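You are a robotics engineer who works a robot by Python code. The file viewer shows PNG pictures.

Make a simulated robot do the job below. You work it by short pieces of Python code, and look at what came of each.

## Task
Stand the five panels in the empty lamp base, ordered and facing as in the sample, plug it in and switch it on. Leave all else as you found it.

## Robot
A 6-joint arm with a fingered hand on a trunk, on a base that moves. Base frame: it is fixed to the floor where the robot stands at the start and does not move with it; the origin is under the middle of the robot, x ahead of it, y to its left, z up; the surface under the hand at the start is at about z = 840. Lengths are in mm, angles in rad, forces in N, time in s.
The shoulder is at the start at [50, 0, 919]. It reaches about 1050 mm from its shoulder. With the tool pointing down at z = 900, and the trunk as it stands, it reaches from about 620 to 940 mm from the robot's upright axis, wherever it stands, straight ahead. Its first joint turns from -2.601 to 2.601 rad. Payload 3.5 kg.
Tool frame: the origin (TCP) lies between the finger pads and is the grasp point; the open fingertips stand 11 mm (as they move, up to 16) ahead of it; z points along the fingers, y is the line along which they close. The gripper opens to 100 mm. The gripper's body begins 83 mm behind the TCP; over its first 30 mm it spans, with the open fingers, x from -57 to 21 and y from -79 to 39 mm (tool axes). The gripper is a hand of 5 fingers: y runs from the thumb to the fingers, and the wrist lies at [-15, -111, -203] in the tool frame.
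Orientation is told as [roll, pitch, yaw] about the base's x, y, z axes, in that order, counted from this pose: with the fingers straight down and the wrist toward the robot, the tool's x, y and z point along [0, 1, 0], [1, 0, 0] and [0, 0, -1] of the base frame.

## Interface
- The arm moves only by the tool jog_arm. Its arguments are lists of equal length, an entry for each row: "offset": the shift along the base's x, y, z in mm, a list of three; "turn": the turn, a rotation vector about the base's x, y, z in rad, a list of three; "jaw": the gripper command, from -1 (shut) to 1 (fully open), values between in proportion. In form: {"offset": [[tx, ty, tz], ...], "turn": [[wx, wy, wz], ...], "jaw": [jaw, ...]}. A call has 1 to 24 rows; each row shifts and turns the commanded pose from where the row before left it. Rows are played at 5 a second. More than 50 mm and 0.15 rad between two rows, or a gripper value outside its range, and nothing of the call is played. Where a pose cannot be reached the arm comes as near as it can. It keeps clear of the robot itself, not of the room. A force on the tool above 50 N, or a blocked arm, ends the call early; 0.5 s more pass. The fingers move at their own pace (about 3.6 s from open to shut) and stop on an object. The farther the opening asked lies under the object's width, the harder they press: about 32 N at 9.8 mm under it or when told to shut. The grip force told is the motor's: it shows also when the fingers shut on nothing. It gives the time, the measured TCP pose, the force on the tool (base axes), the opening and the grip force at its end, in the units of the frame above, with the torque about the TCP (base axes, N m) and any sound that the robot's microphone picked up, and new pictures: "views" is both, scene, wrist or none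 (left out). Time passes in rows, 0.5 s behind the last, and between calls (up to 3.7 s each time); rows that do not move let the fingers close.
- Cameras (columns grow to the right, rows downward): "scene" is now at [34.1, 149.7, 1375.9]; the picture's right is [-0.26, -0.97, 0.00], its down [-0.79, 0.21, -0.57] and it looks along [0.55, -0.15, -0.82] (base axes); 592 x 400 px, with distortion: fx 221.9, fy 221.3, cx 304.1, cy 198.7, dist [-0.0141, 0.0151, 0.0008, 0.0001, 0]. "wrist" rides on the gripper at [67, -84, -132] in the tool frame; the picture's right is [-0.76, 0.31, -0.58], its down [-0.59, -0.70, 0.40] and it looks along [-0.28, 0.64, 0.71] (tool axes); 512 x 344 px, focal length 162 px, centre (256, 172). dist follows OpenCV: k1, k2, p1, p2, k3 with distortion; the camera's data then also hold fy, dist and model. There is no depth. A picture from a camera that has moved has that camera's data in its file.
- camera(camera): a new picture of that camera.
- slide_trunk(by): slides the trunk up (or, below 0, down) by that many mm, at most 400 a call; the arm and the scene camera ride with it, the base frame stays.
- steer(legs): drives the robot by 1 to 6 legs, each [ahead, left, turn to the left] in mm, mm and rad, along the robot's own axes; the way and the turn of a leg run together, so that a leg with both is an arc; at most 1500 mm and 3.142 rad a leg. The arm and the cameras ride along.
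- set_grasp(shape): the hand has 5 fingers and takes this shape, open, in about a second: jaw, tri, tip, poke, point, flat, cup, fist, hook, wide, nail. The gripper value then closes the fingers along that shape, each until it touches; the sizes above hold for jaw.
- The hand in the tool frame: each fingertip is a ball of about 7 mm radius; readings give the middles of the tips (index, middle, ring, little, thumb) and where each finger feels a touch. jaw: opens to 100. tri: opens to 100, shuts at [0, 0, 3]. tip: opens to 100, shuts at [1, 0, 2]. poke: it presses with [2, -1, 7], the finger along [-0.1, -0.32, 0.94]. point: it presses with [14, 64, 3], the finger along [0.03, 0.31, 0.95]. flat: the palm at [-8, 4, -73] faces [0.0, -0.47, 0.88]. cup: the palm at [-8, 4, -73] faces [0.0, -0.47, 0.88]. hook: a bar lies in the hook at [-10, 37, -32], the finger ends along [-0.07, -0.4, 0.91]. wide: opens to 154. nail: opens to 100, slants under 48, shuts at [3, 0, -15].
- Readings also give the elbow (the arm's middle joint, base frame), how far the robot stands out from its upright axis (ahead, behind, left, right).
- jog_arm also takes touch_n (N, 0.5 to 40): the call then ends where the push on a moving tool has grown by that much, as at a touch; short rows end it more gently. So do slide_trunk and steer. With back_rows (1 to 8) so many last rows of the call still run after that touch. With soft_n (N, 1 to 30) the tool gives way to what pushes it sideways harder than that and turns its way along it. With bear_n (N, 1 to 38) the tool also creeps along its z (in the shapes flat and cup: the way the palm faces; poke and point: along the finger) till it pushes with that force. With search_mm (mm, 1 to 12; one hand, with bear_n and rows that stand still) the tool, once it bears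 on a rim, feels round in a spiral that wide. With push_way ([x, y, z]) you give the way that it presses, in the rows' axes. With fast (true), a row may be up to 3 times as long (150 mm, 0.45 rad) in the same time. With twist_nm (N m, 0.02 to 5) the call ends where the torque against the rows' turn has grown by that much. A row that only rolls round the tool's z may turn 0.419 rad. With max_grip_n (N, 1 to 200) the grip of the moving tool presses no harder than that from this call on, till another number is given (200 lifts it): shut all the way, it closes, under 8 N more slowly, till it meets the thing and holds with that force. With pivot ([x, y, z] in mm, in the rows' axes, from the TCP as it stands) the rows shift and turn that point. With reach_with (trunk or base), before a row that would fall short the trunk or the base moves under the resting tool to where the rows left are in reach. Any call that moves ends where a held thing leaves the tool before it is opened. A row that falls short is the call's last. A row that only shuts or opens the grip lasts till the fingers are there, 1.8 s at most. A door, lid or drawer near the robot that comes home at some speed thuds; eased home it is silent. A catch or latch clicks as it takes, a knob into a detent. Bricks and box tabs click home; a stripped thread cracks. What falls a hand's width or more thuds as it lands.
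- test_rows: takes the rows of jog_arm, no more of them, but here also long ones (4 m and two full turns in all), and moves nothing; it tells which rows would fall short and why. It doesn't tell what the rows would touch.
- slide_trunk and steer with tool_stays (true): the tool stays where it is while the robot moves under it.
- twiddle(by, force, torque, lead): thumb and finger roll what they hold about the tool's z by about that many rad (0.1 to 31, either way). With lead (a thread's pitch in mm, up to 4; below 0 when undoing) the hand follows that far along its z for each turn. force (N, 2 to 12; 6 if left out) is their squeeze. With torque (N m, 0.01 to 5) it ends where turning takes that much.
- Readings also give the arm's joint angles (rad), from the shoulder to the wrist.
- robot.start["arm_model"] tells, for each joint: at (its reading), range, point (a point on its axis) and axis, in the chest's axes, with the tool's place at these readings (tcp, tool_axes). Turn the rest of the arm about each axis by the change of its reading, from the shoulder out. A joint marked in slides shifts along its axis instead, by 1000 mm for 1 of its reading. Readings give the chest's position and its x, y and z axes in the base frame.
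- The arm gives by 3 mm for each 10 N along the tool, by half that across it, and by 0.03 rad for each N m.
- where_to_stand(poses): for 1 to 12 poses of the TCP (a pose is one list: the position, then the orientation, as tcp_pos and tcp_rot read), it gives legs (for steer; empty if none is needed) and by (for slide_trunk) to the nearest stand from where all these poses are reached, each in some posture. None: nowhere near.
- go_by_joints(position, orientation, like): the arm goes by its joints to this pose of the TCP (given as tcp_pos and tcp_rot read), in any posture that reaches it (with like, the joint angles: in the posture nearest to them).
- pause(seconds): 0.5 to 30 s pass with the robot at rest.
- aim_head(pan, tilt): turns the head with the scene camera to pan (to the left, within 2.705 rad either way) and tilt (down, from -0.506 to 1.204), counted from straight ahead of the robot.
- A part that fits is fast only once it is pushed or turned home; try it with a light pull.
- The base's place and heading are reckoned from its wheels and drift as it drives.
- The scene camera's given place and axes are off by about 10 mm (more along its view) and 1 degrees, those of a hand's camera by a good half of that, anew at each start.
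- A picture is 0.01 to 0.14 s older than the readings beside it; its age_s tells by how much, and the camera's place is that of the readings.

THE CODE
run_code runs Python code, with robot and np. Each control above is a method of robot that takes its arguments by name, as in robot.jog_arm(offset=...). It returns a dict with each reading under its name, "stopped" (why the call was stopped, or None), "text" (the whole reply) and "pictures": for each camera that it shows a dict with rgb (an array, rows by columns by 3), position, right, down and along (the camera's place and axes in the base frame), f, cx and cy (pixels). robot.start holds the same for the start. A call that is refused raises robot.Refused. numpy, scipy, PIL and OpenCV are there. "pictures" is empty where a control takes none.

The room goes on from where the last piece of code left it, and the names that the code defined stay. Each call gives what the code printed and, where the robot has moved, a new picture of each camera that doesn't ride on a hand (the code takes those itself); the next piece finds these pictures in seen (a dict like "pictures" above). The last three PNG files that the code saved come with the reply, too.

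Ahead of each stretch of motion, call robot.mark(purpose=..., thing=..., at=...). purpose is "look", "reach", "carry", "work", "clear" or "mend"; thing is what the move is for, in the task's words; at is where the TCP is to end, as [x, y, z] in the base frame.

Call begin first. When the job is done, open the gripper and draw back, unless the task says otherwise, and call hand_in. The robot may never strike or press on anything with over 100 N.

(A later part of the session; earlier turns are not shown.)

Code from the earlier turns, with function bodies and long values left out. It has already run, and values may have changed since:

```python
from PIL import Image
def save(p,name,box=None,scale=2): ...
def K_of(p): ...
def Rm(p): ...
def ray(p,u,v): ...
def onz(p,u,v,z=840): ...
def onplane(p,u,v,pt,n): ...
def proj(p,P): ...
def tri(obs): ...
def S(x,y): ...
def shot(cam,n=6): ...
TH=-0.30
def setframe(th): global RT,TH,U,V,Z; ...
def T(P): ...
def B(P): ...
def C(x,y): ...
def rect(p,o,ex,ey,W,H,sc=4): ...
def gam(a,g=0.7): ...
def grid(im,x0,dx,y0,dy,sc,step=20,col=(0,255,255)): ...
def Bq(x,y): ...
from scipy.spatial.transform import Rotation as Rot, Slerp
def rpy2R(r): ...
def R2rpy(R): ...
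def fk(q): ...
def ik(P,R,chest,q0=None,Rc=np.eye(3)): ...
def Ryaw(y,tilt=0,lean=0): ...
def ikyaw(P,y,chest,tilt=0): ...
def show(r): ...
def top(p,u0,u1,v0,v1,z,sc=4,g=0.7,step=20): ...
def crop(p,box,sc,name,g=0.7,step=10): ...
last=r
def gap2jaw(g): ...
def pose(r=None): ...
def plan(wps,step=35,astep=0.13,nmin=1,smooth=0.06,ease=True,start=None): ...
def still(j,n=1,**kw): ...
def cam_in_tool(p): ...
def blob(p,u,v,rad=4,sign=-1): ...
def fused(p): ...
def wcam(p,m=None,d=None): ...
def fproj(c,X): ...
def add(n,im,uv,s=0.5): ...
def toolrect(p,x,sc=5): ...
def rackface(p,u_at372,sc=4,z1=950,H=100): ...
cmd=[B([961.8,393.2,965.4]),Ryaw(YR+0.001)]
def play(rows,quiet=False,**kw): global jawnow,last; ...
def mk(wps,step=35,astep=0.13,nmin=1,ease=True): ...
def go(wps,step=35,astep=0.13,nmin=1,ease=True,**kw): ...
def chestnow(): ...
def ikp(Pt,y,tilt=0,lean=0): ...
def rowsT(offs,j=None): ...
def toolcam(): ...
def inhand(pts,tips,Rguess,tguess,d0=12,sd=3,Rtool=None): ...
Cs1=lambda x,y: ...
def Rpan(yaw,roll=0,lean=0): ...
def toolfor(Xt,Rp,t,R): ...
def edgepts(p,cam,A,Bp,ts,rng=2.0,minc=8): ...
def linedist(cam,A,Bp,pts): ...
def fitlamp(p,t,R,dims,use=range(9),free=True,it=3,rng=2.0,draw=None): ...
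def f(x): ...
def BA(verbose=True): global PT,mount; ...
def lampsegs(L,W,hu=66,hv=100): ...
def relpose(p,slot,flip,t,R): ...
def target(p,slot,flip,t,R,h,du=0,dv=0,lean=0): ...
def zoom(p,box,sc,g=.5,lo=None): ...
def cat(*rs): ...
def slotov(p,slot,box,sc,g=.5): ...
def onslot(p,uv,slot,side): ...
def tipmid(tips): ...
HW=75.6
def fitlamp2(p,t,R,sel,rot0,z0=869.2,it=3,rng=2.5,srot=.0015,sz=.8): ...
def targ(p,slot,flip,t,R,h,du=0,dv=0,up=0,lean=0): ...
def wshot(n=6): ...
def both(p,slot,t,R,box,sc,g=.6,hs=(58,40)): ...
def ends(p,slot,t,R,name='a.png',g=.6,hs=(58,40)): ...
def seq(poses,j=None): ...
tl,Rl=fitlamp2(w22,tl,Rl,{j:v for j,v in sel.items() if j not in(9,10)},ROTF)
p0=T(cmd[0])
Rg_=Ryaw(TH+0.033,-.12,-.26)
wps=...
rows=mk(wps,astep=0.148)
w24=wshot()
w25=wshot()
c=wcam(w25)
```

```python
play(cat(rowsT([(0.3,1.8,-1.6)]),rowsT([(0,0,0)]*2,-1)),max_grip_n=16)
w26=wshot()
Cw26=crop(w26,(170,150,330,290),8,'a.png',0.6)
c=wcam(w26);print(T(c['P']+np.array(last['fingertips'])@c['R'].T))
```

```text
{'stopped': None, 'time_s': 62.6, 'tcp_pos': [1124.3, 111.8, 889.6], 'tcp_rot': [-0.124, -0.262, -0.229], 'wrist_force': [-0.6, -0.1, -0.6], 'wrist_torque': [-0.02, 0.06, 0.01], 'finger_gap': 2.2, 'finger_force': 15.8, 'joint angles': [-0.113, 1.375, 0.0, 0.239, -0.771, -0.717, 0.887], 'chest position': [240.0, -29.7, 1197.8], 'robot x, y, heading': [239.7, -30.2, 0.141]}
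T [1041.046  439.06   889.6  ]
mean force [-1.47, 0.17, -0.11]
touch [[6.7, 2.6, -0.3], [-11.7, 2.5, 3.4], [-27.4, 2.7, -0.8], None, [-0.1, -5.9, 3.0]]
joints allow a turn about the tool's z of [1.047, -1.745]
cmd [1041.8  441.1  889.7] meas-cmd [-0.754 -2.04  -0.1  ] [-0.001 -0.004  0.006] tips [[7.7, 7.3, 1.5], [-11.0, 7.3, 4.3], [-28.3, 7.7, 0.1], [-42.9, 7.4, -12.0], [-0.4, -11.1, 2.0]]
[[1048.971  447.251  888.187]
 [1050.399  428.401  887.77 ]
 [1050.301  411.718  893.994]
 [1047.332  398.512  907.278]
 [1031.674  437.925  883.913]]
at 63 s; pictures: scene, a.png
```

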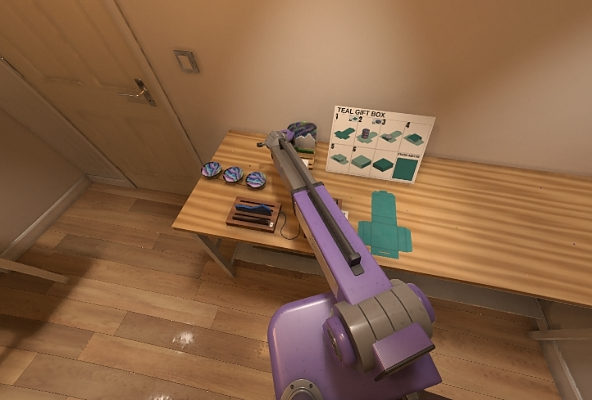

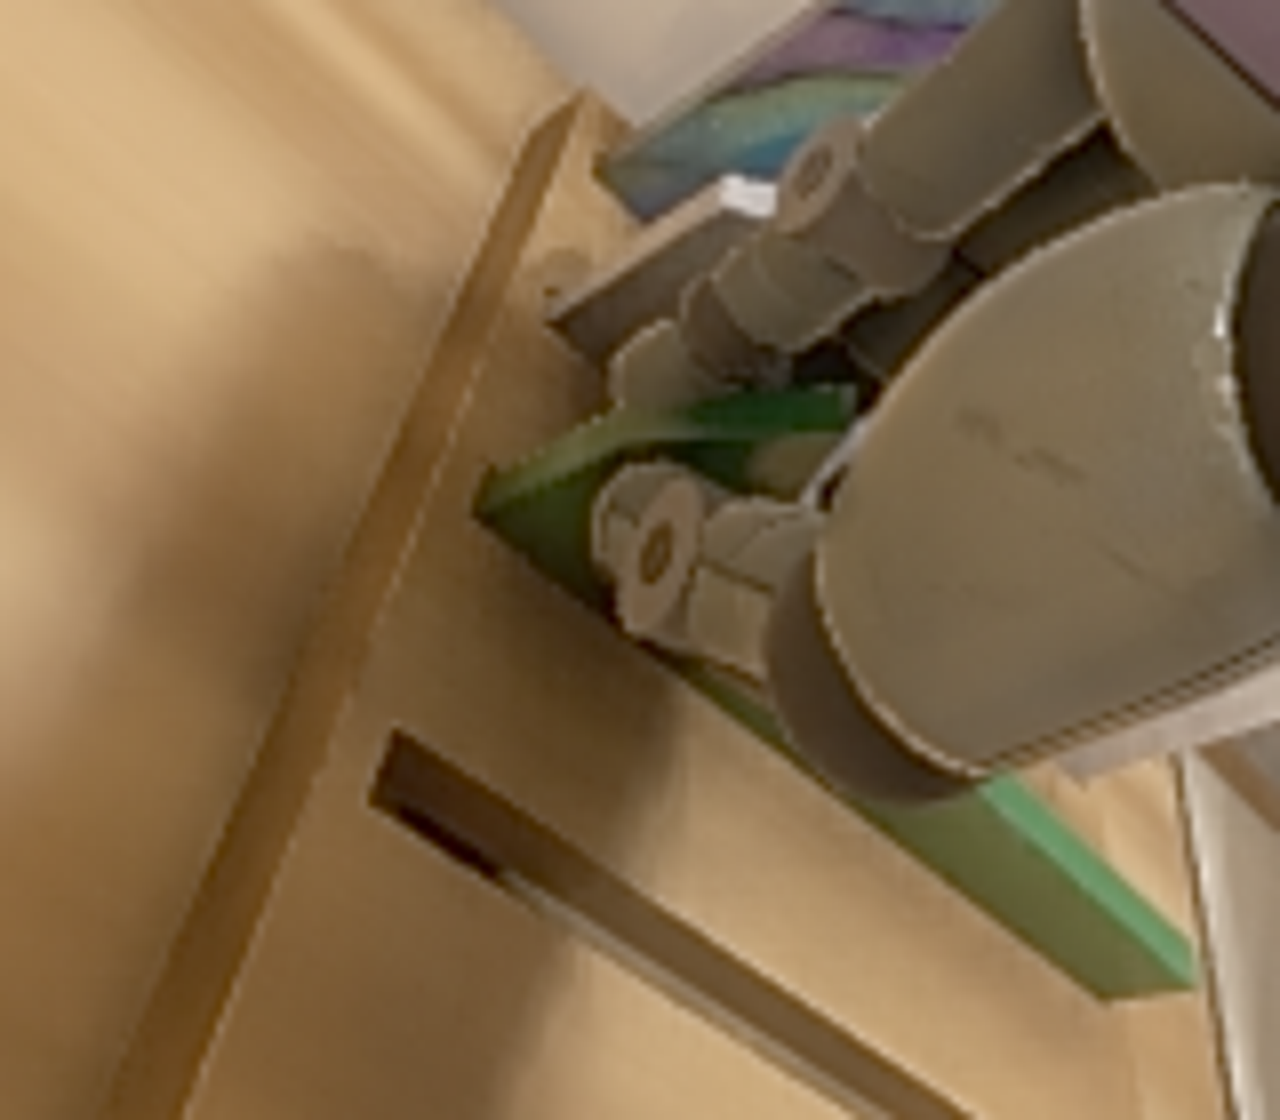

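```python
Rgr0=c['R'].T@Rpan(TH+0.033,0,-0.1);tgr0=c['R'].T@(B([1046,373,848])-c['P'])
robot.mark(purpose='carry',thing='green panel',at=list(B([622,549,904])))
play(rowsT([(-0.5,0,3),(-0.3,0,5),(-0.3,0,8),(-2,0,16),(-6,0,26),(-14,3,24),(-14,4,12)]))
w27=wshot()
Cw27=crop(w27,(180,160,340,300),8,'a.png',0.7)
```

```text
{'stopped': None, 'time_s': 64.6, 'tcp_pos': [1091.7, 129.9, 981.1], 'tcp_rot': [-0.127, -0.264, -0.232], 'wrist_force': [-0.7, -0.1, -0.5], 'wrist_torque': [0.06, -0.01, 0.03], 'finger_gap': 1.3, 'finger_force': 15.4, 'joint angles': [-0.152, 1.501, 0.0, 0.201, -0.71, -0.834, 0.81], 'chest position': [240.1, -29.7, 1197.8], 'robot x, y, heading': [239.8, -30.2, 0.141]}
T [1004.553  446.718  981.1  ]
touch [[7.5, 3.1, 2.6], [-11.2, 1.9, 2.6], [-27.1, 0.3, -0.2], None, [0.1, -6.2, 2.9]]
joints allow a turn about the tool's z of [1.396, -2.094]
cmd [1004.7  448.1  983.7] meas-cmd [-0.147 -1.382 -2.6  ] [-0.004 -0.005  0.002] tips [[6.5, 6.4, 2.0], [-11.3, 6.8, 3.5], [-27.8, 5.6, -0.3], [-42.9, 7.4, -12.0], [0.9, -10.6, 3.1]]
at 65 s; pictures: scene, a.png
```

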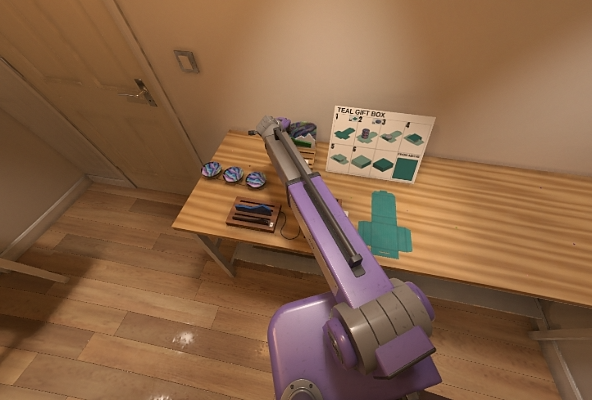

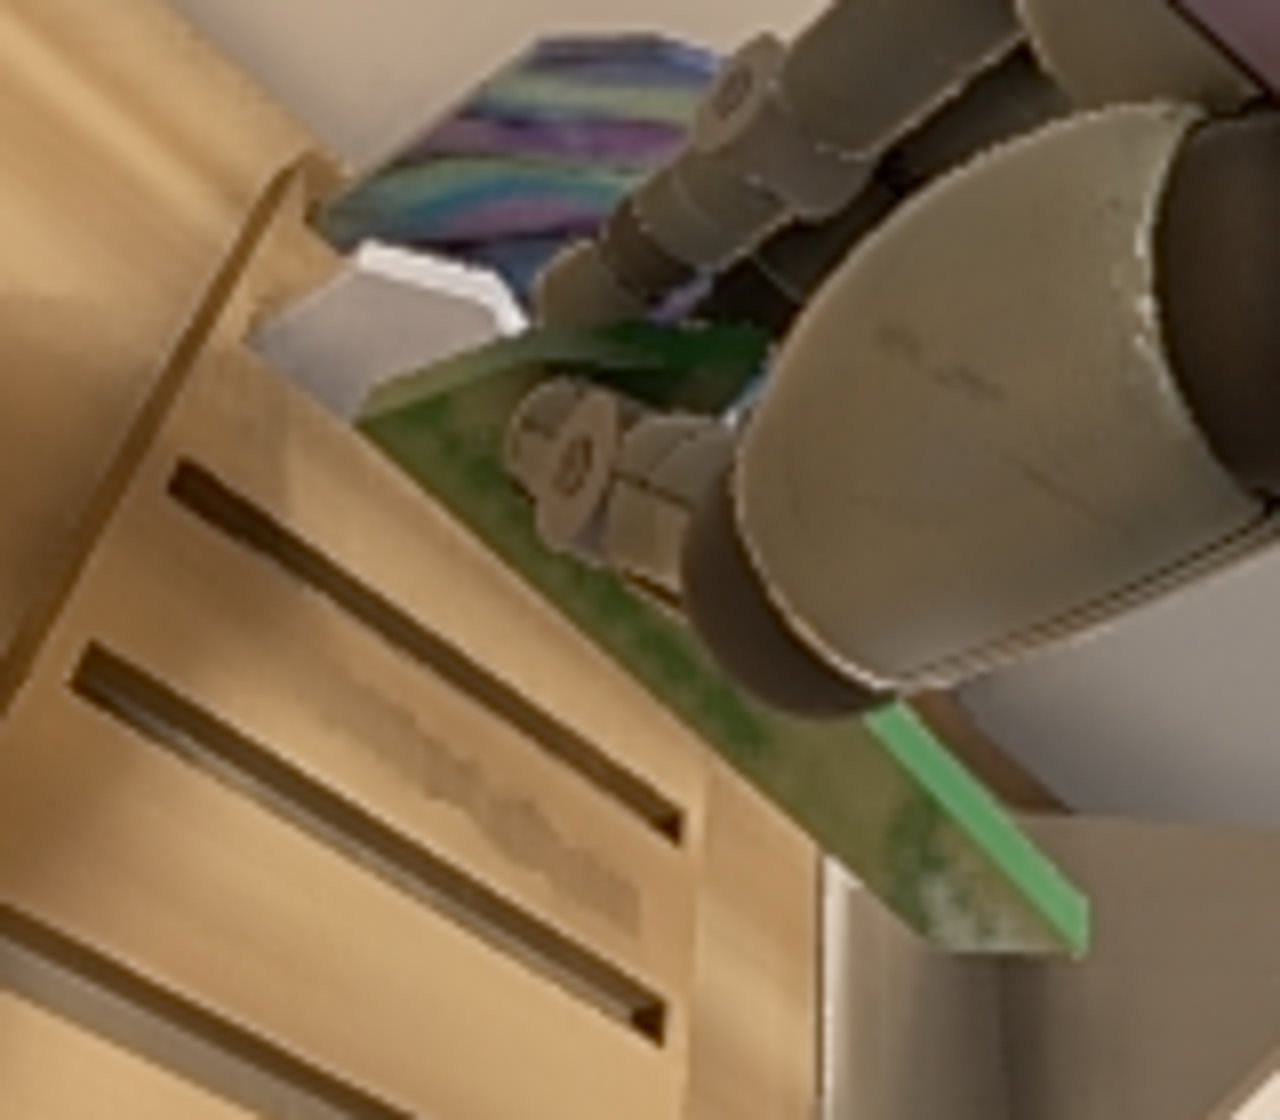

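```python
tg,Rgr=inhand([((-1,HW,None),Cw27(352,423)),((-1,HW,27.7),Cw27(530,365)),((1,HW,None),Cw27(369,388)),((-1,-HW,None),Cw27(941,950)),((-1,-HW,18.7),Cw27(1085,959)),((1,-HW,18.7),Cw27(1089,906))],last['fingertips'],Rgr0,tgr0,10.7,.7)
Pf,Rf=targ(w27,1,0,tg,Rgr,42,du=-4)
print(T(Pf),R2rpy(Rf))
wps=[(B([880,480,1000]),Rf,None),(B([690,535,1008]),Rf,None),(B([625,549,1002]),Rf,None),(B([616,550,985]),Rf,None),(Pf,Rf,None)]
rows=mk(wps,step=36)
print(len(rows['jaw']),robot.test_rows(**{k:v[:24] for k,v in rows.items()})['text']);print(T(cmd[0]+np.cumsum(rows['offset'],0))[-7:])
```

```text
res [-0.2  0.9 -0.6 -0.9  1.3  0.1 -1.1 -0.3  0.7 -1.2  0.   1.4  0.5 -0.5] depth 10.37334279216657 sd [0.567 0.507 1.001 0.013 0.006 0.004 0.499]
turn from guess (panel axes) [ 0.029 -0.089 -0.059] shift [-0.06   2.041 -4.358] TCP in panel [ 2.222 65.752 42.928]
[619.314 551.646 955.943] [-0.14  -0.073 -0.206]
14 every row is in reach
fingertips at the last pose, as now bent (base frame): [[762.0, 347.0, 953.0], [759.0, 331.0, 954.0], [754.0, 315.0, 960.0], [751.0, 302.0, 974.0], [744.0, 346.0, 951.0]]
[[ 757.316  515.514 1005.166]
 [ 724.354  525.055 1006.552]
 [ 691.333  534.301 1007.375]
 [ 657.983  541.894 1005.031]
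 [ 627.436  548.267  997.728]
 [ 618.151  550.875  969.489]
 [ 619.314  551.646  955.943]]
at 65 s; pictures: scene
```

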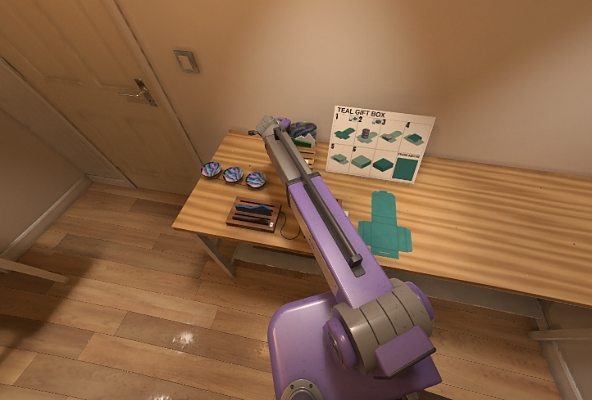

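```python
play(rows)
w28=wshot()
Cw28=crop(w28,(180,160,340,300),8,'a.png',0.6)
Image.fromarray(slotov(w28,1,(120,110,340,320),5,.6)).save('b.png')
```

```text
{'stopped': None, 'time_s': 67.8, 'tcp_pos': [753.4, 342.0, 953.1], 'tcp_rot': [-0.138, -0.077, -0.205], 'wrist_force': [0.2, -0.1, -0.6], 'wrist_torque': [0.05, 0.0, 0.03], 'finger_gap': 1.2, 'finger_force': 15.7, 'joint angles': [-0.719, 1.478, 0.0, 0.052, -0.721, -1.278, 1.175], 'chest position': [239.2, -28.0, 1197.6], 'robot x, y, heading': [239.8, -30.2, 0.141]}
T [618.683 549.37  953.1  ]
touch [[7.4, 2.7, 2.1], [-11.2, 1.6, 3.3], [-27.0, 0.3, 0.2], None, [0.3, -6.6, 3.2]]
joints allow a turn about the tool's z of [1.222, -3.142]
cmd [619.314 551.646 955.943] meas-cmd [-0.631 -2.276 -2.843] [ 0.001 -0.005  0.001] tips [[6.5, 6.4, 2.0], [-11.3, 6.8, 3.5], [-27.8, 5.6, -0.3], [-42.9, 7.4, -12.0], [0.0, -11.1, 3.6]]
at 68 s; pictures: scene, a.png, b.png
```

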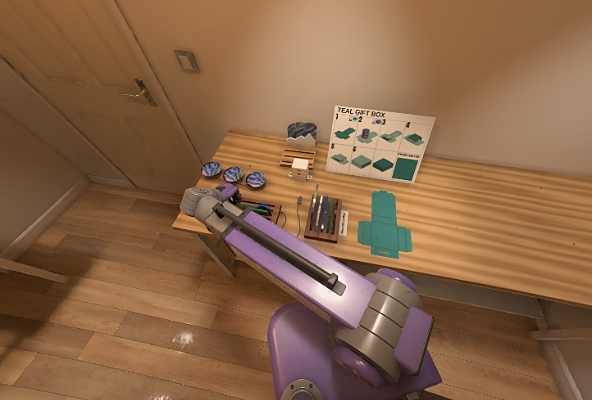

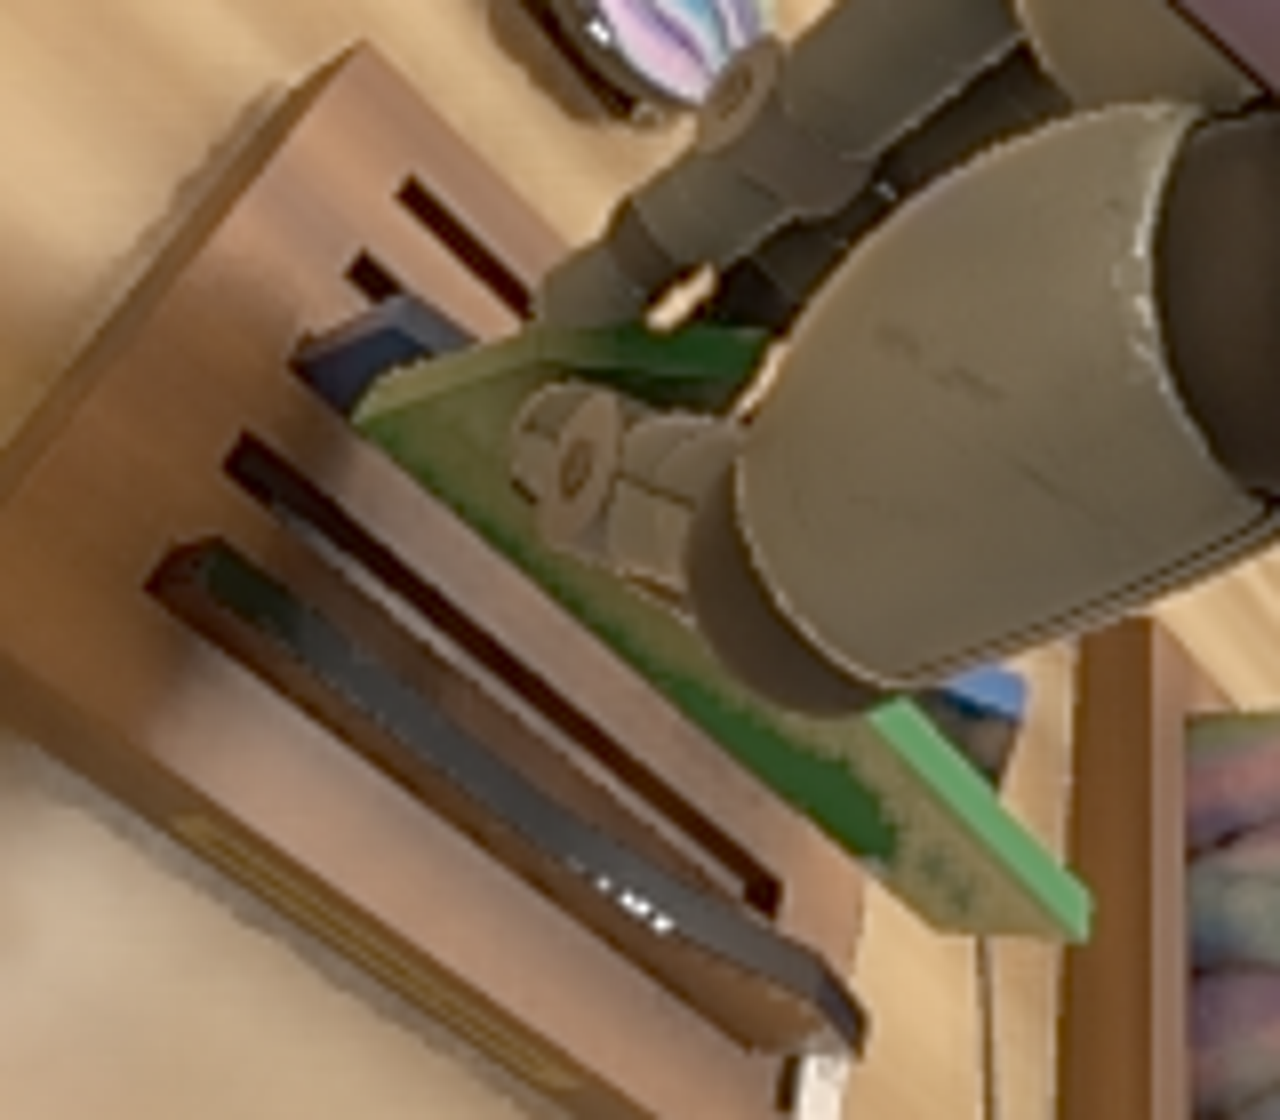

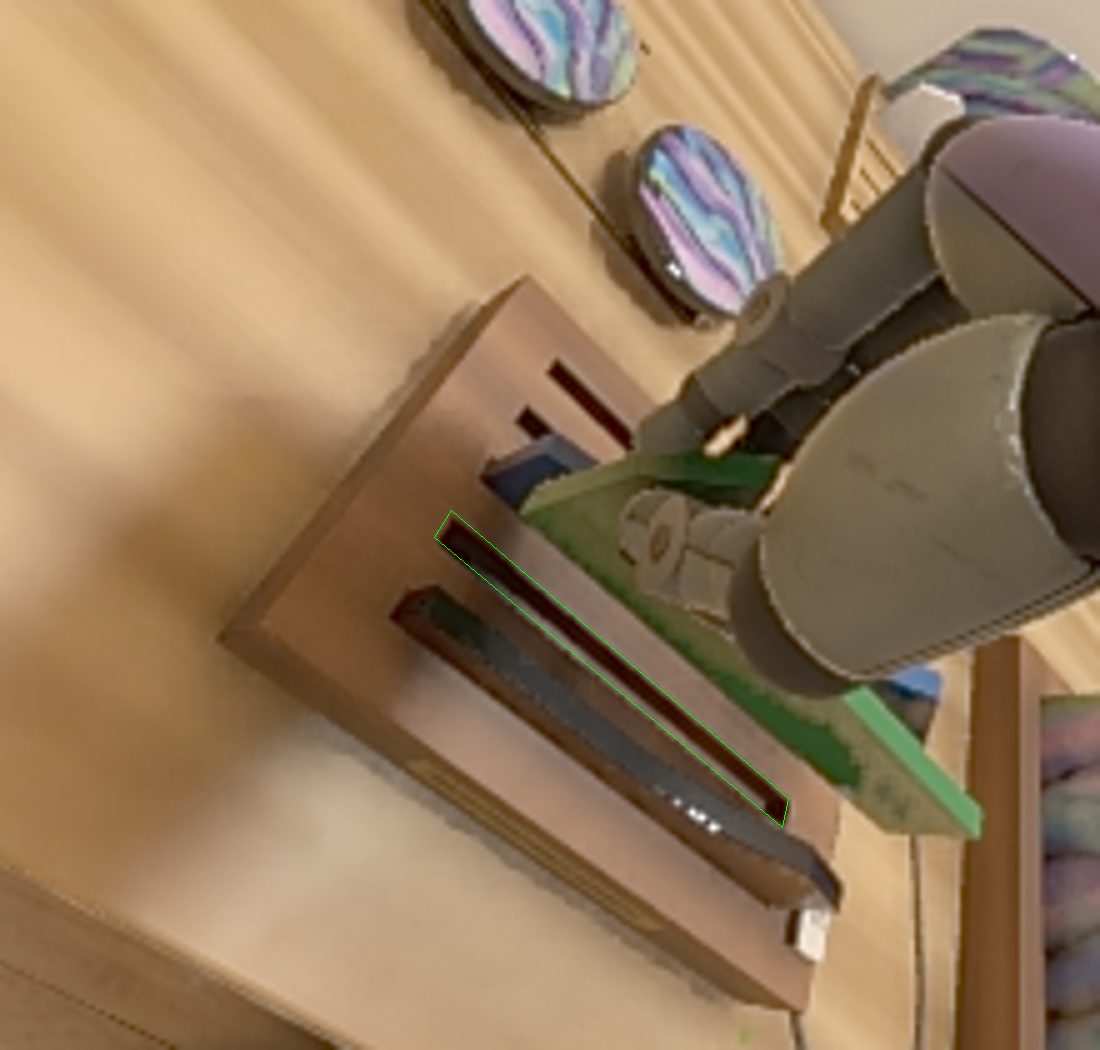

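```python
selN={0:None,4:(.8,.98),5:None,6:None,7:None,15:None,16:(.82,.98),17:(.82,.98),19:None,20:None,22:(.75,.98),23:None}
tl,Rl=fitlamp2(w28,tl,Rl,selN,np.zeros(3),z0=868.8,srot=.006,sz=1)
ROTN=Rot.from_matrix(RT@Rl).as_rotvec()
tg,Rgr=inhand([((-1,HW,None),Cw28(351,423)),((-1,HW,27.7),Cw28(530,365)),((1,HW,None),Cw28(369,388)),((-1,-HW,None),Cw28(941,933)),((-1,-HW,18.7),Cw28(1087,943)),((1,-HW,18.7),Cw28(1091,892))],last['fingertips'],Rgr,tg,10.4,.5)
relpose(w28,1,0,tg,Rgr)
c=wcam(w28)
P,R=targ(w28,1,0,tg,Rgr,3,dv=2,up=.02)
Pm=c['P']+P-cmd[0];print('tips in lamp',(Pm+np.array(last['fingertips'])@R.T-tl)@Rl)
print('blue left top',onslot(w28,Cw28(381,327),2,-1))
```

```text
lamp [644.023 481.841 867.518] rot [-4.382  4.191  0.687] n 129 med px 0.10430790857801973
res [ 0.   0.8 -0.6 -0.6  1.1 -0.2 -0.5  0.1  0.5 -1.1 -0.3  0.9  0.6  0.2] depth 10.483615353935576 sd [0.565 0.496 0.945 0.012 0.006 0.004 0.41 ]
turn from guess (panel axes) [ 0.001 -0.006  0.018] shift [1.193 0.249 0.193] TCP in panel [ 2.446 65.512 42.663]
panel rel slot: d [-3.96   2.149 42.058] ang [ 0.012 -0.015  0.014]
tips in lamp [[-13.895  70.955  43.189]
 [-12.148  53.237  44.695]
 [-12.465  37.523  51.107]
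 [-10.466  24.702  65.24 ]
 [-30.738  62.892  41.649]]
blue left top [-3.5   74.963 26.782]
at 68 s; pictures: none, as the robot has not moved
```

```python
P1,R1=targ(w28,1,0,tg,Rgr,24,dv=2,up=.02)
P,R=targ(w28,1,0,tg,Rgr,2.5,dv=2,up=.02)
go([(P1,R1,None),(P,R,None)],step=12,astep=.04)
w29=wshot()
selN2={0:None,7:None,15:None,16:(.85,.98),17:(.85,.98),19:None,20:None,22:(.8,.98),23:None}
tl,Rl=fitlamp2(w29,tl,Rl,selN2,ROTN,z0=867.8)
relpose(w29,1,0,tg,Rgr);print(ends(w29,1,tg,Rgr,hs=(38,29)))
```

```text
{'stopped': None, 'time_s': 69.1, 'tcp_pos': [756.9, 340.9, 914.4], 'tcp_rot': [-0.174, -0.064, -0.221], 'wrist_force': [0.1, 0.5, -1.0], 'wrist_torque': [0.04, -0.02, -0.01], 'finger_gap': 1.6, 'finger_force': 16.2, 'joint angles': [-0.712, 1.412, 0.0, 0.066, -0.731, -1.264, 1.203], 'chest position': [239.2, -28.0, 1197.6], 'robot x, y, heading': [239.8, -30.2, 0.141]}
T [622.351 549.353 914.4  ]
touch [[7.2, 3.7, 2.0], [-10.4, 1.9, 3.0], [-26.4, 1.3, -0.7], None, [0.3, -6.0, 3.1]]
joints allow a turn about the tool's z of [1.222, -3.142]
cmd [624.675 548.681 915.749] meas-cmd [-2.324  0.673 -1.349] [-0.005 -0.008 -0.003] tips [[6.5, 6.4, 2.0], [-11.3, 6.8, 3.5], [-27.0, 6.8, -0.1], [-42.9, 7.4, -12.0], [0.0, -11.1, 3.6]]
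lamp [642.925 482.233 868.353] rot [-4.41   3.169  1.261] n 91 med px 0.10675368105392714
panel rel slot: d [-0.084 -0.183  5.206] ang [-0.024 -0.003 -0.005]
[(np.int64(211), np.int64(191), np.int64(261), np.int64(231)), (np.int64(275), np.int64(252), np.int64(325), np.int64(292))]
at 69 s; pictures: scene, a.png
```

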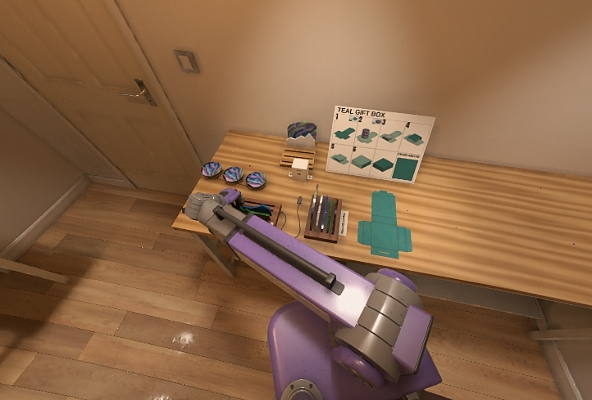

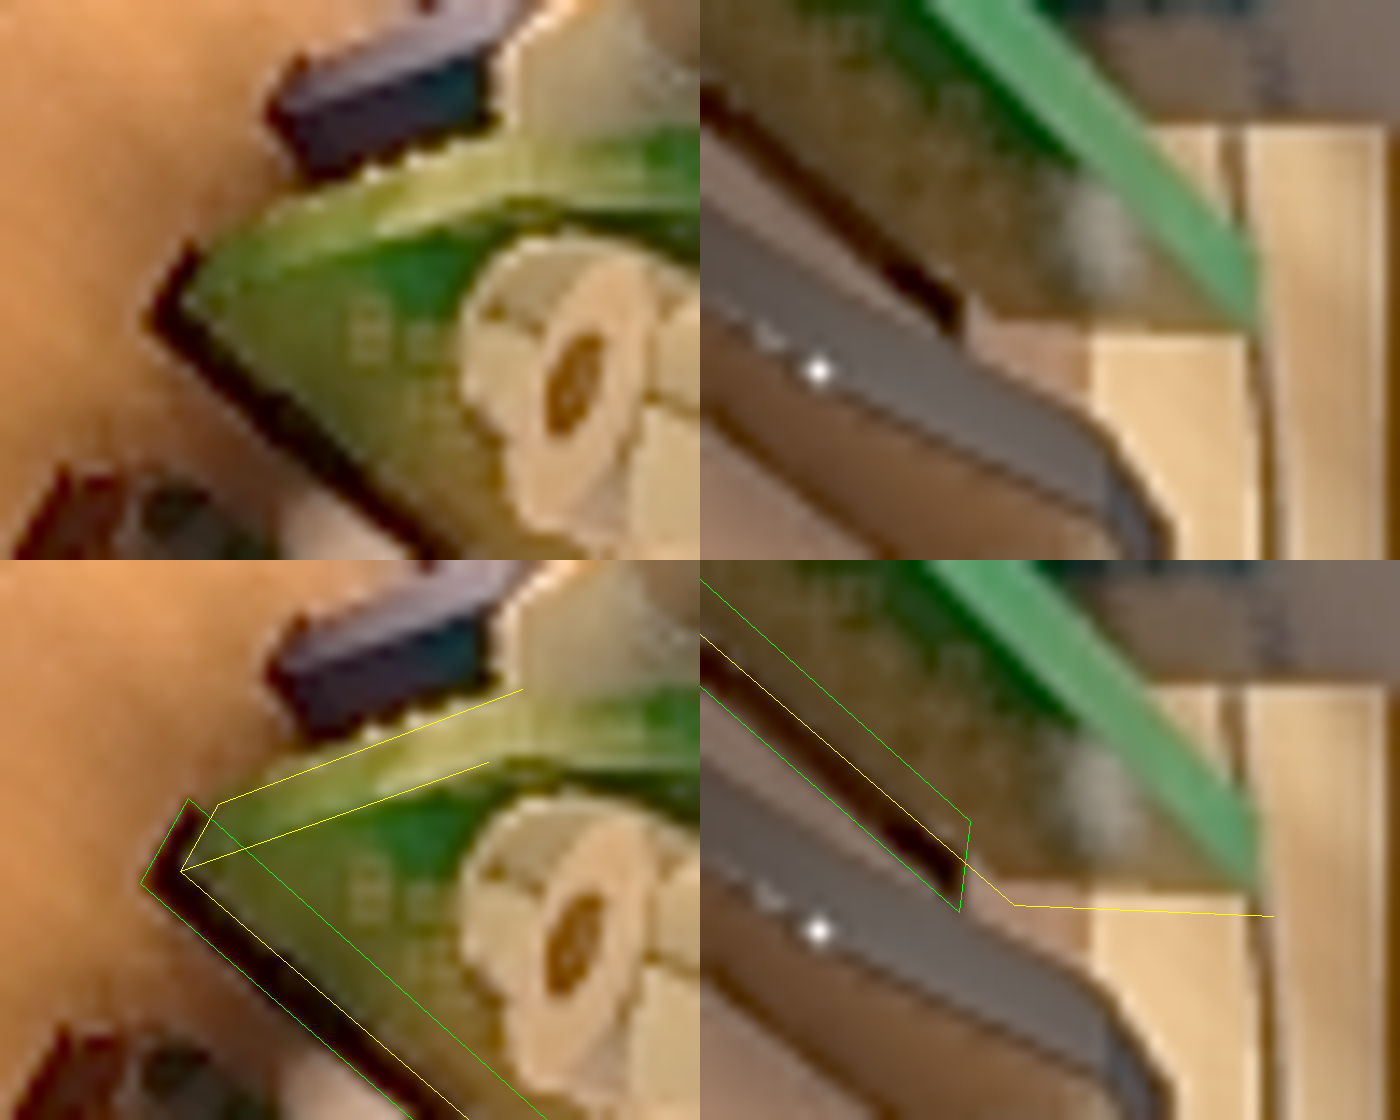

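```python
def EB(bx): return (lambda x,y:(bx[0][0]+x/14-.5,bx[0][1]+y/14-.5)),(lambda x,y:(bx[1][0]+(x-700)/14-.5,bx[1][1]+y/14-.5))
En,Ef=EB([(211,191),(275,252)])
tg,Rgr=inhand([((-1,HW,None),En(180,301)),((-1,HW,27.7),En(497,197)),((1,HW,None),En(208,243)),((1,HW,27.7),En(522,130)),((-1,-HW,None),Ef(1003,321)),((-1,-HW,18.7),Ef(1257,335)),((1,-HW,18.7),Ef(1262,248))],last['fingertips'],Rgr,tg,10.4,.4)
d,a=relpose(w29,1,0,tg,Rgr);print('near corner',d+np.cross(a,[0,HW,0]))
bx=ends(w29,1,tg,Rgr,hs=(38,29))
```

```text
res [-0.4  1.1 -0.8  0.3  1.1 -0.6  0.5 -0.9 -0.5  0.1  0.3 -1.  -0.1  0.9
  0.2 -0. ] depth 10.395800564789326 sd [0.527 0.467 0.858 0.011 0.005 0.004 0.347]
turn from guess (panel axes) [0.012 0.006 0.014] shift [ 0.976  0.551 -0.669] TCP in panel [ 2.144 65.465 42.538]
panel rel slot: d [0.897 0.348 4.527] ang [-0.011  0.003  0.01 ]
near corner [0.174 0.348 3.672]
at 69 s; pictures: a.png
```

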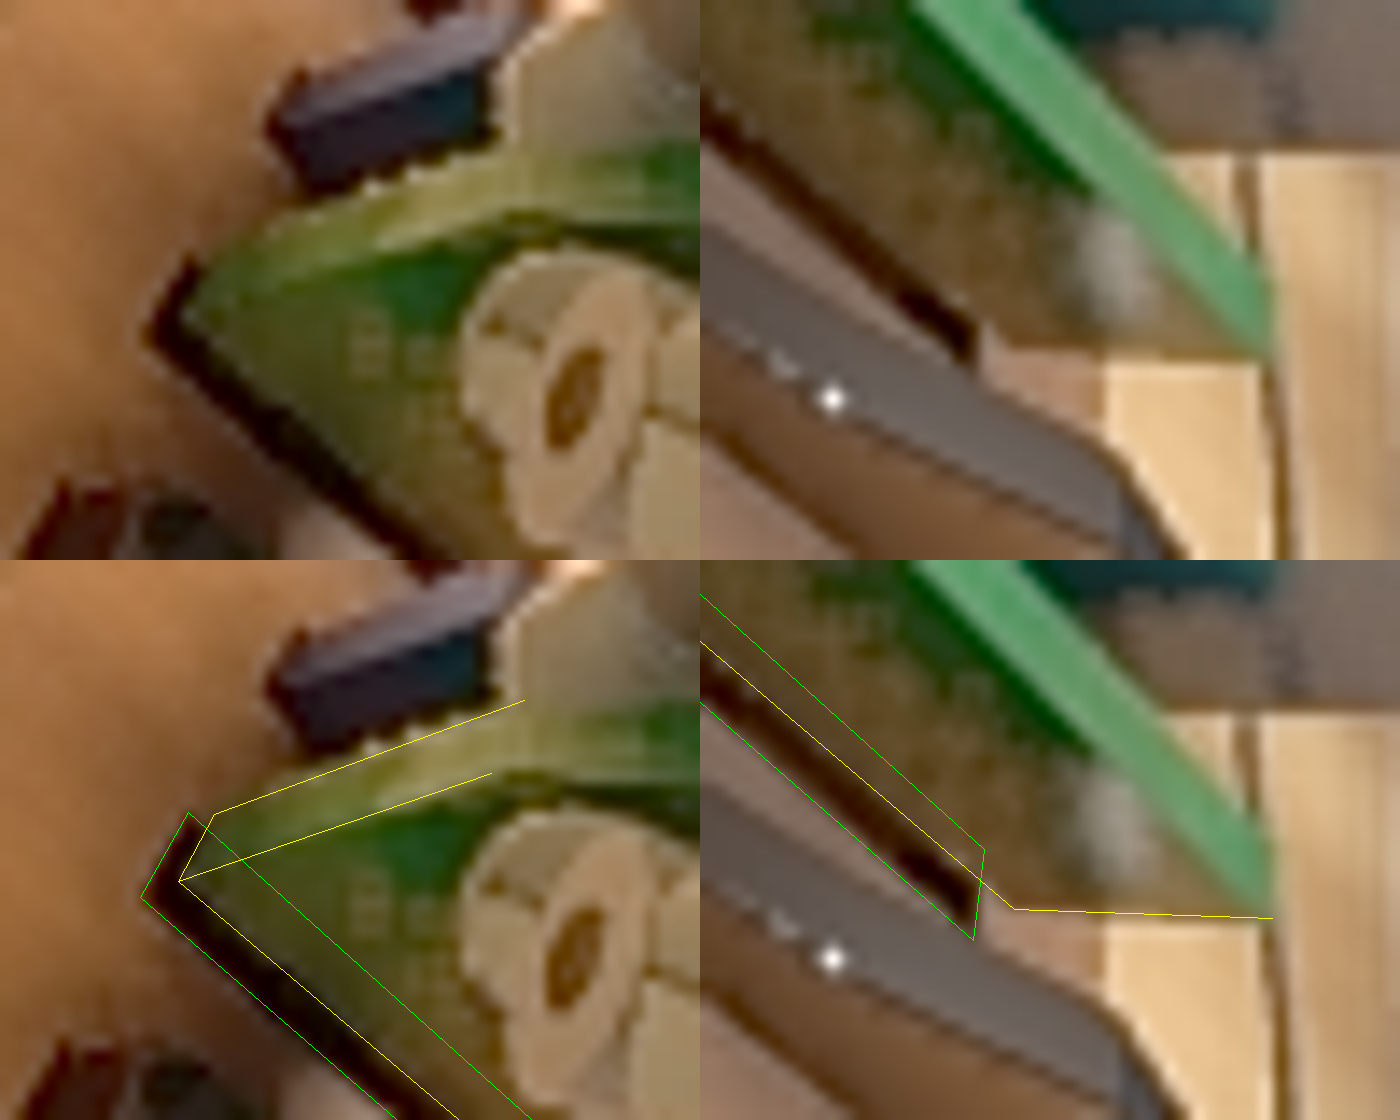

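```python
rows=seq([targ(w29,1,0,tg,Rgr,h,du=-0.5,dv=dv,up=up) for h,dv,up in [(1.2,1.5,.02),(-1.2,1.4,.02),(-2.6,0.0,.02),(-4.2,-0.4,.01),(-5.8,-0.1,0)]])
play(rows,touch_n=3)
w30=wshot()
tl,Rl=fitlamp2(w30,tl,Rl,selN2,ROTN,z0=867.8)
relpose(w30,1,0,tg,Rgr);bx=ends(w30,1,tg,Rgr,hs=(38,29))
```

```text
{'stopped': None, 'time_s': 70.6, 'tcp_pos': [755.8, 337.9, 907.4], 'tcp_rot': [-0.165, -0.061, -0.231], 'wrist_force': [0.1, 0.3, -0.4], 'wrist_torque': [0.03, 0.04, 0.0], 'finger_gap': 1.8, 'finger_force': 15.7, 'joint angles': [-0.71, 1.396, 0.0, 0.065, -0.731, -1.251, 1.223], 'chest position': [239.2, -28.0, 1197.6], 'robot x, y, heading': [239.7, -30.2, 0.141]}
T [622.187 546.162 907.4  ]
touch [[6.6, 2.4, 2.3], [-10.7, 1.5, 3.0], [-27.2, 1.3, 0.4], None, [0.3, -6.0, 3.0]]
joints allow a turn about the tool's z of [1.222, -3.316]
cmd [623.738 547.894 906.178] meas-cmd [-1.551 -1.732  1.222] [-0.005 -0.    -0.003] tips [[6.5, 6.4, 2.0], [-11.3, 6.8, 3.5], [-26.8, 6.9, 0.9], [-42.9, 7.4, -12.0], [0.0, -11.1, 3.6]]
lamp [643.281 480.88  869.294] rot [-3.86   3.138  0.706] n 90 med px 0.10307919049853777
panel rel slot: d [-0.852 -1.881 -4.57 ] ang [-0.004  0.006  0.001]
at 71 s; pictures: scene, a.png
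```

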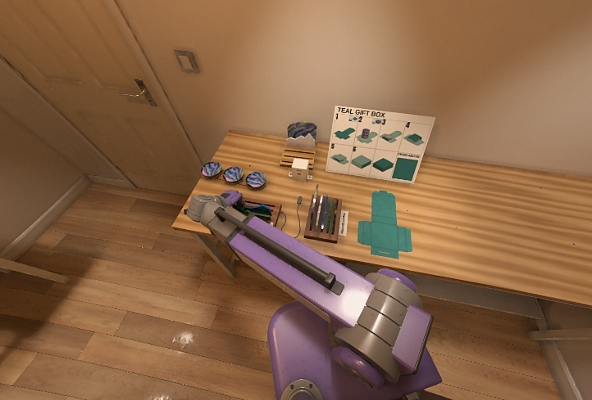

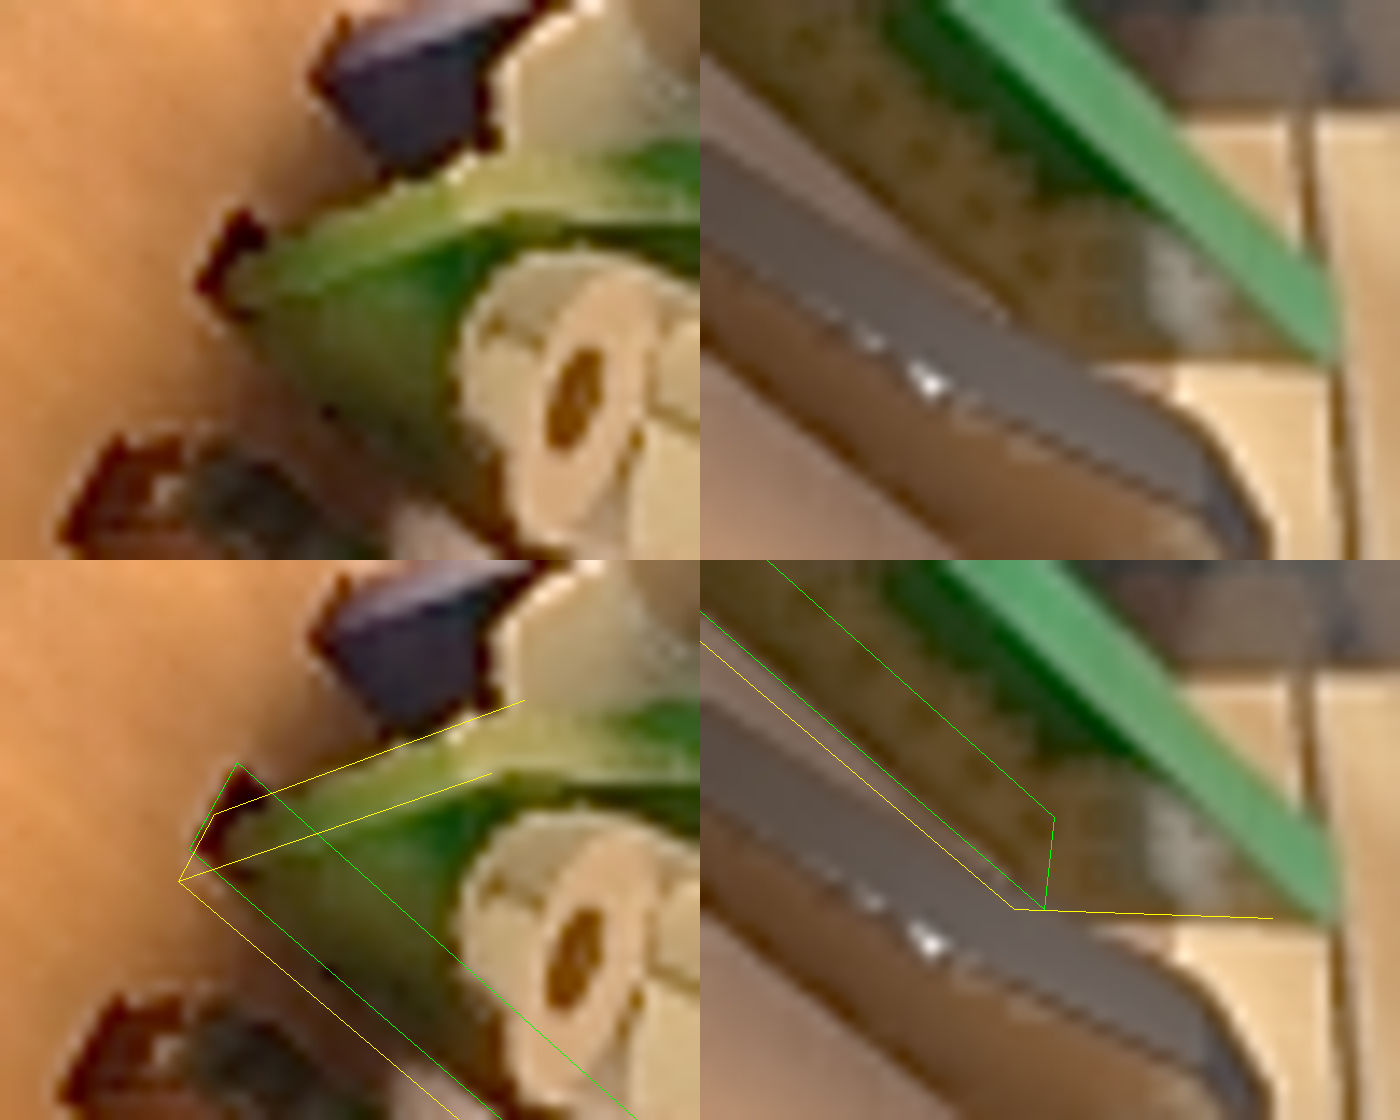

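```python
play(rowsT([(0.3,1.7,0),(0.2,1.6,0)]),touch_n=3)
w31=wshot()
tl,Rl=fitlamp2(w31,tl,Rl,selN2,ROTN,z0=868)
relpose(w31,1,0,tg,Rgr);bx=ends(w31,1,tg,Rgr,hs=(38,29))
```

```text
{'stopped': None, 'time_s': 71.4, 'tcp_pos': [758.2, 341.6, 906.4], 'tcp_rot': [-0.165, -0.061, -0.231], 'wrist_force': [-0.6, -0.3, -0.2], 'wrist_torque': [0.0, 0.04, 0.01], 'finger_gap': 1.8, 'finger_force': 15.8, 'joint angles': [-0.712, 1.398, 0.0, 0.07, -0.731, -1.257, 1.223], 'chest position': [239.2, -28.0, 1197.6], 'robot x, y, heading': [239.7, -30.2, 0.141]}
T [623.386 550.406 906.4  ]
touch [[6.9, 3.2, 1.8], [-10.5, 2.2, 2.2], [-27.5, 0.9, 0.0], None, [0.1, -6.0, 2.9]]
joints allow a turn about the tool's z of [1.222, -3.316]
cmd [624.238 551.194 906.178] meas-cmd [-0.851 -0.788  0.222] [-0.005 -0.    -0.003] tips [[6.5, 6.4, 2.0], [-11.3, 6.8, 3.5], [-26.8, 6.9, 0.9], [-42.9, 7.4, -12.0], [0.0, -11.1, 3.6]]
lamp [643.282 482.167 868.479] rot [-4.225  3.2    1.27 ] n 88 med px 0.10372540636639084
panel rel slot: d [-0.479  2.529 -4.251] ang [-0.004  0.006  0.001]
at 71 s; pictures: scene, a.png
```

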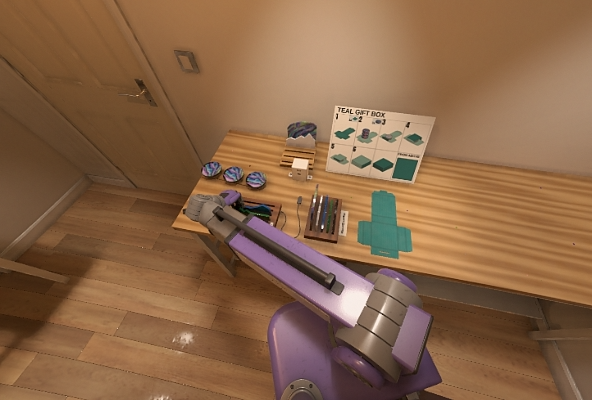

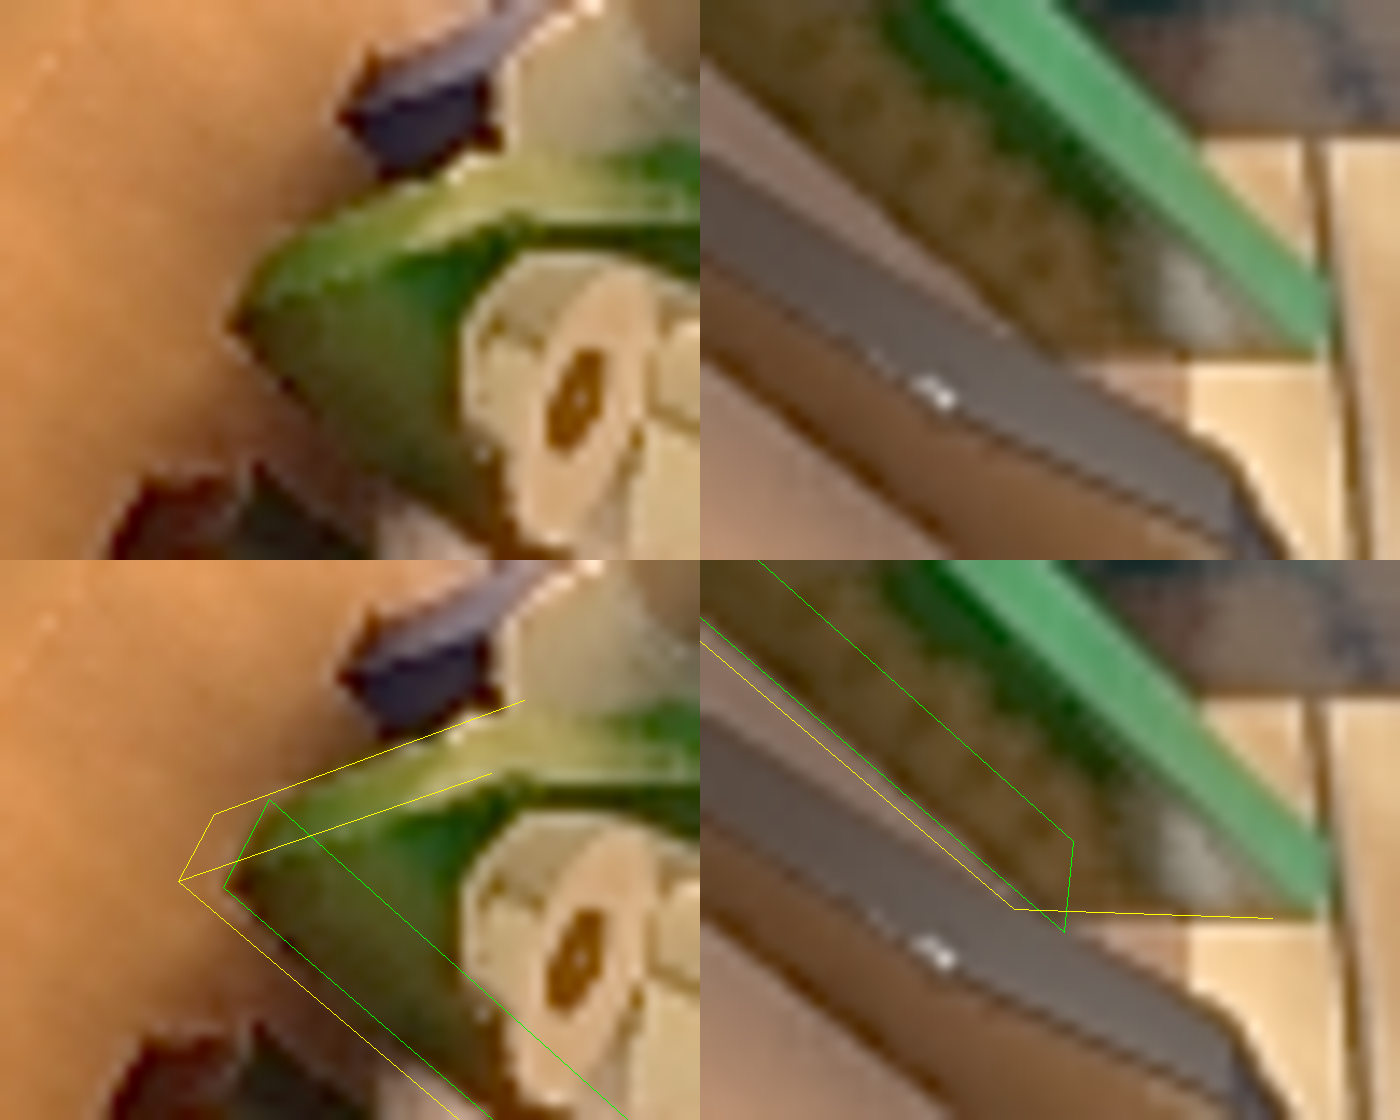

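```python
rows=dict(offset=[list(B(o)) for o in [(0,-0.6,-0.6),(0,-1.0,-0.9)]],turn=[list(0.018*U),list(0.02*U)],jaw=[-1]*2)
play(rows,touch_n=3)
w32=wshot()
tl,Rl=fitlamp2(w32,tl,Rl,selN2,ROTN,z0=868)
relpose(w32,1,0,tg,Rgr);bx=ends(w32,1,tg,Rgr,hs=(38,29))
```

```text
{'stopped': None, 'time_s': 73.1, 'tcp_pos': [757.4, 339.3, 904.8], 'tcp_rot': [-0.124, -0.064, -0.232], 'wrist_force': [-0.9, 0.3, 0.5], 'wrist_torque': [0.04, 0.02, -0.03], 'finger_gap': 1.8, 'finger_force': 16.2, 'joint angles': [-0.705, 1.391, 0.0, 0.061, -0.724, -1.213, 1.248], 'chest position': [239.1, -27.9, 1197.6], 'robot x, y, heading': [239.8, -30.2, 0.141]}
T [623.302 547.973 904.8  ]
touch [[6.8, 3.7, 1.6], [-11.0, 3.5, 3.3], [-27.0, 1.8, -0.1], None, [0.4, -5.1, 3.4]]
joints allow a turn about the tool's z of [1.396, -3.316]
cmd [624.238 549.594 904.678] meas-cmd [-0.936 -1.622  0.122] [-0.002 -0.001 -0.001] tips [[6.5, 6.4, 2.0], [-11.3, 6.8, 3.5], [-27.0, 7.6, 0.5], [-42.9, 7.4, -12.0], [0.4, -10.0, 2.8]]
lamp [644.142 481.895 868.807] rot [-4.451  3.109  2.623] n 88 med px 0.10688050736464899
panel rel slot: d [ 0.379  2.141 -9.137] ang [0.038 0.006 0.002]
at 73 s; pictures: scene, a.png
```

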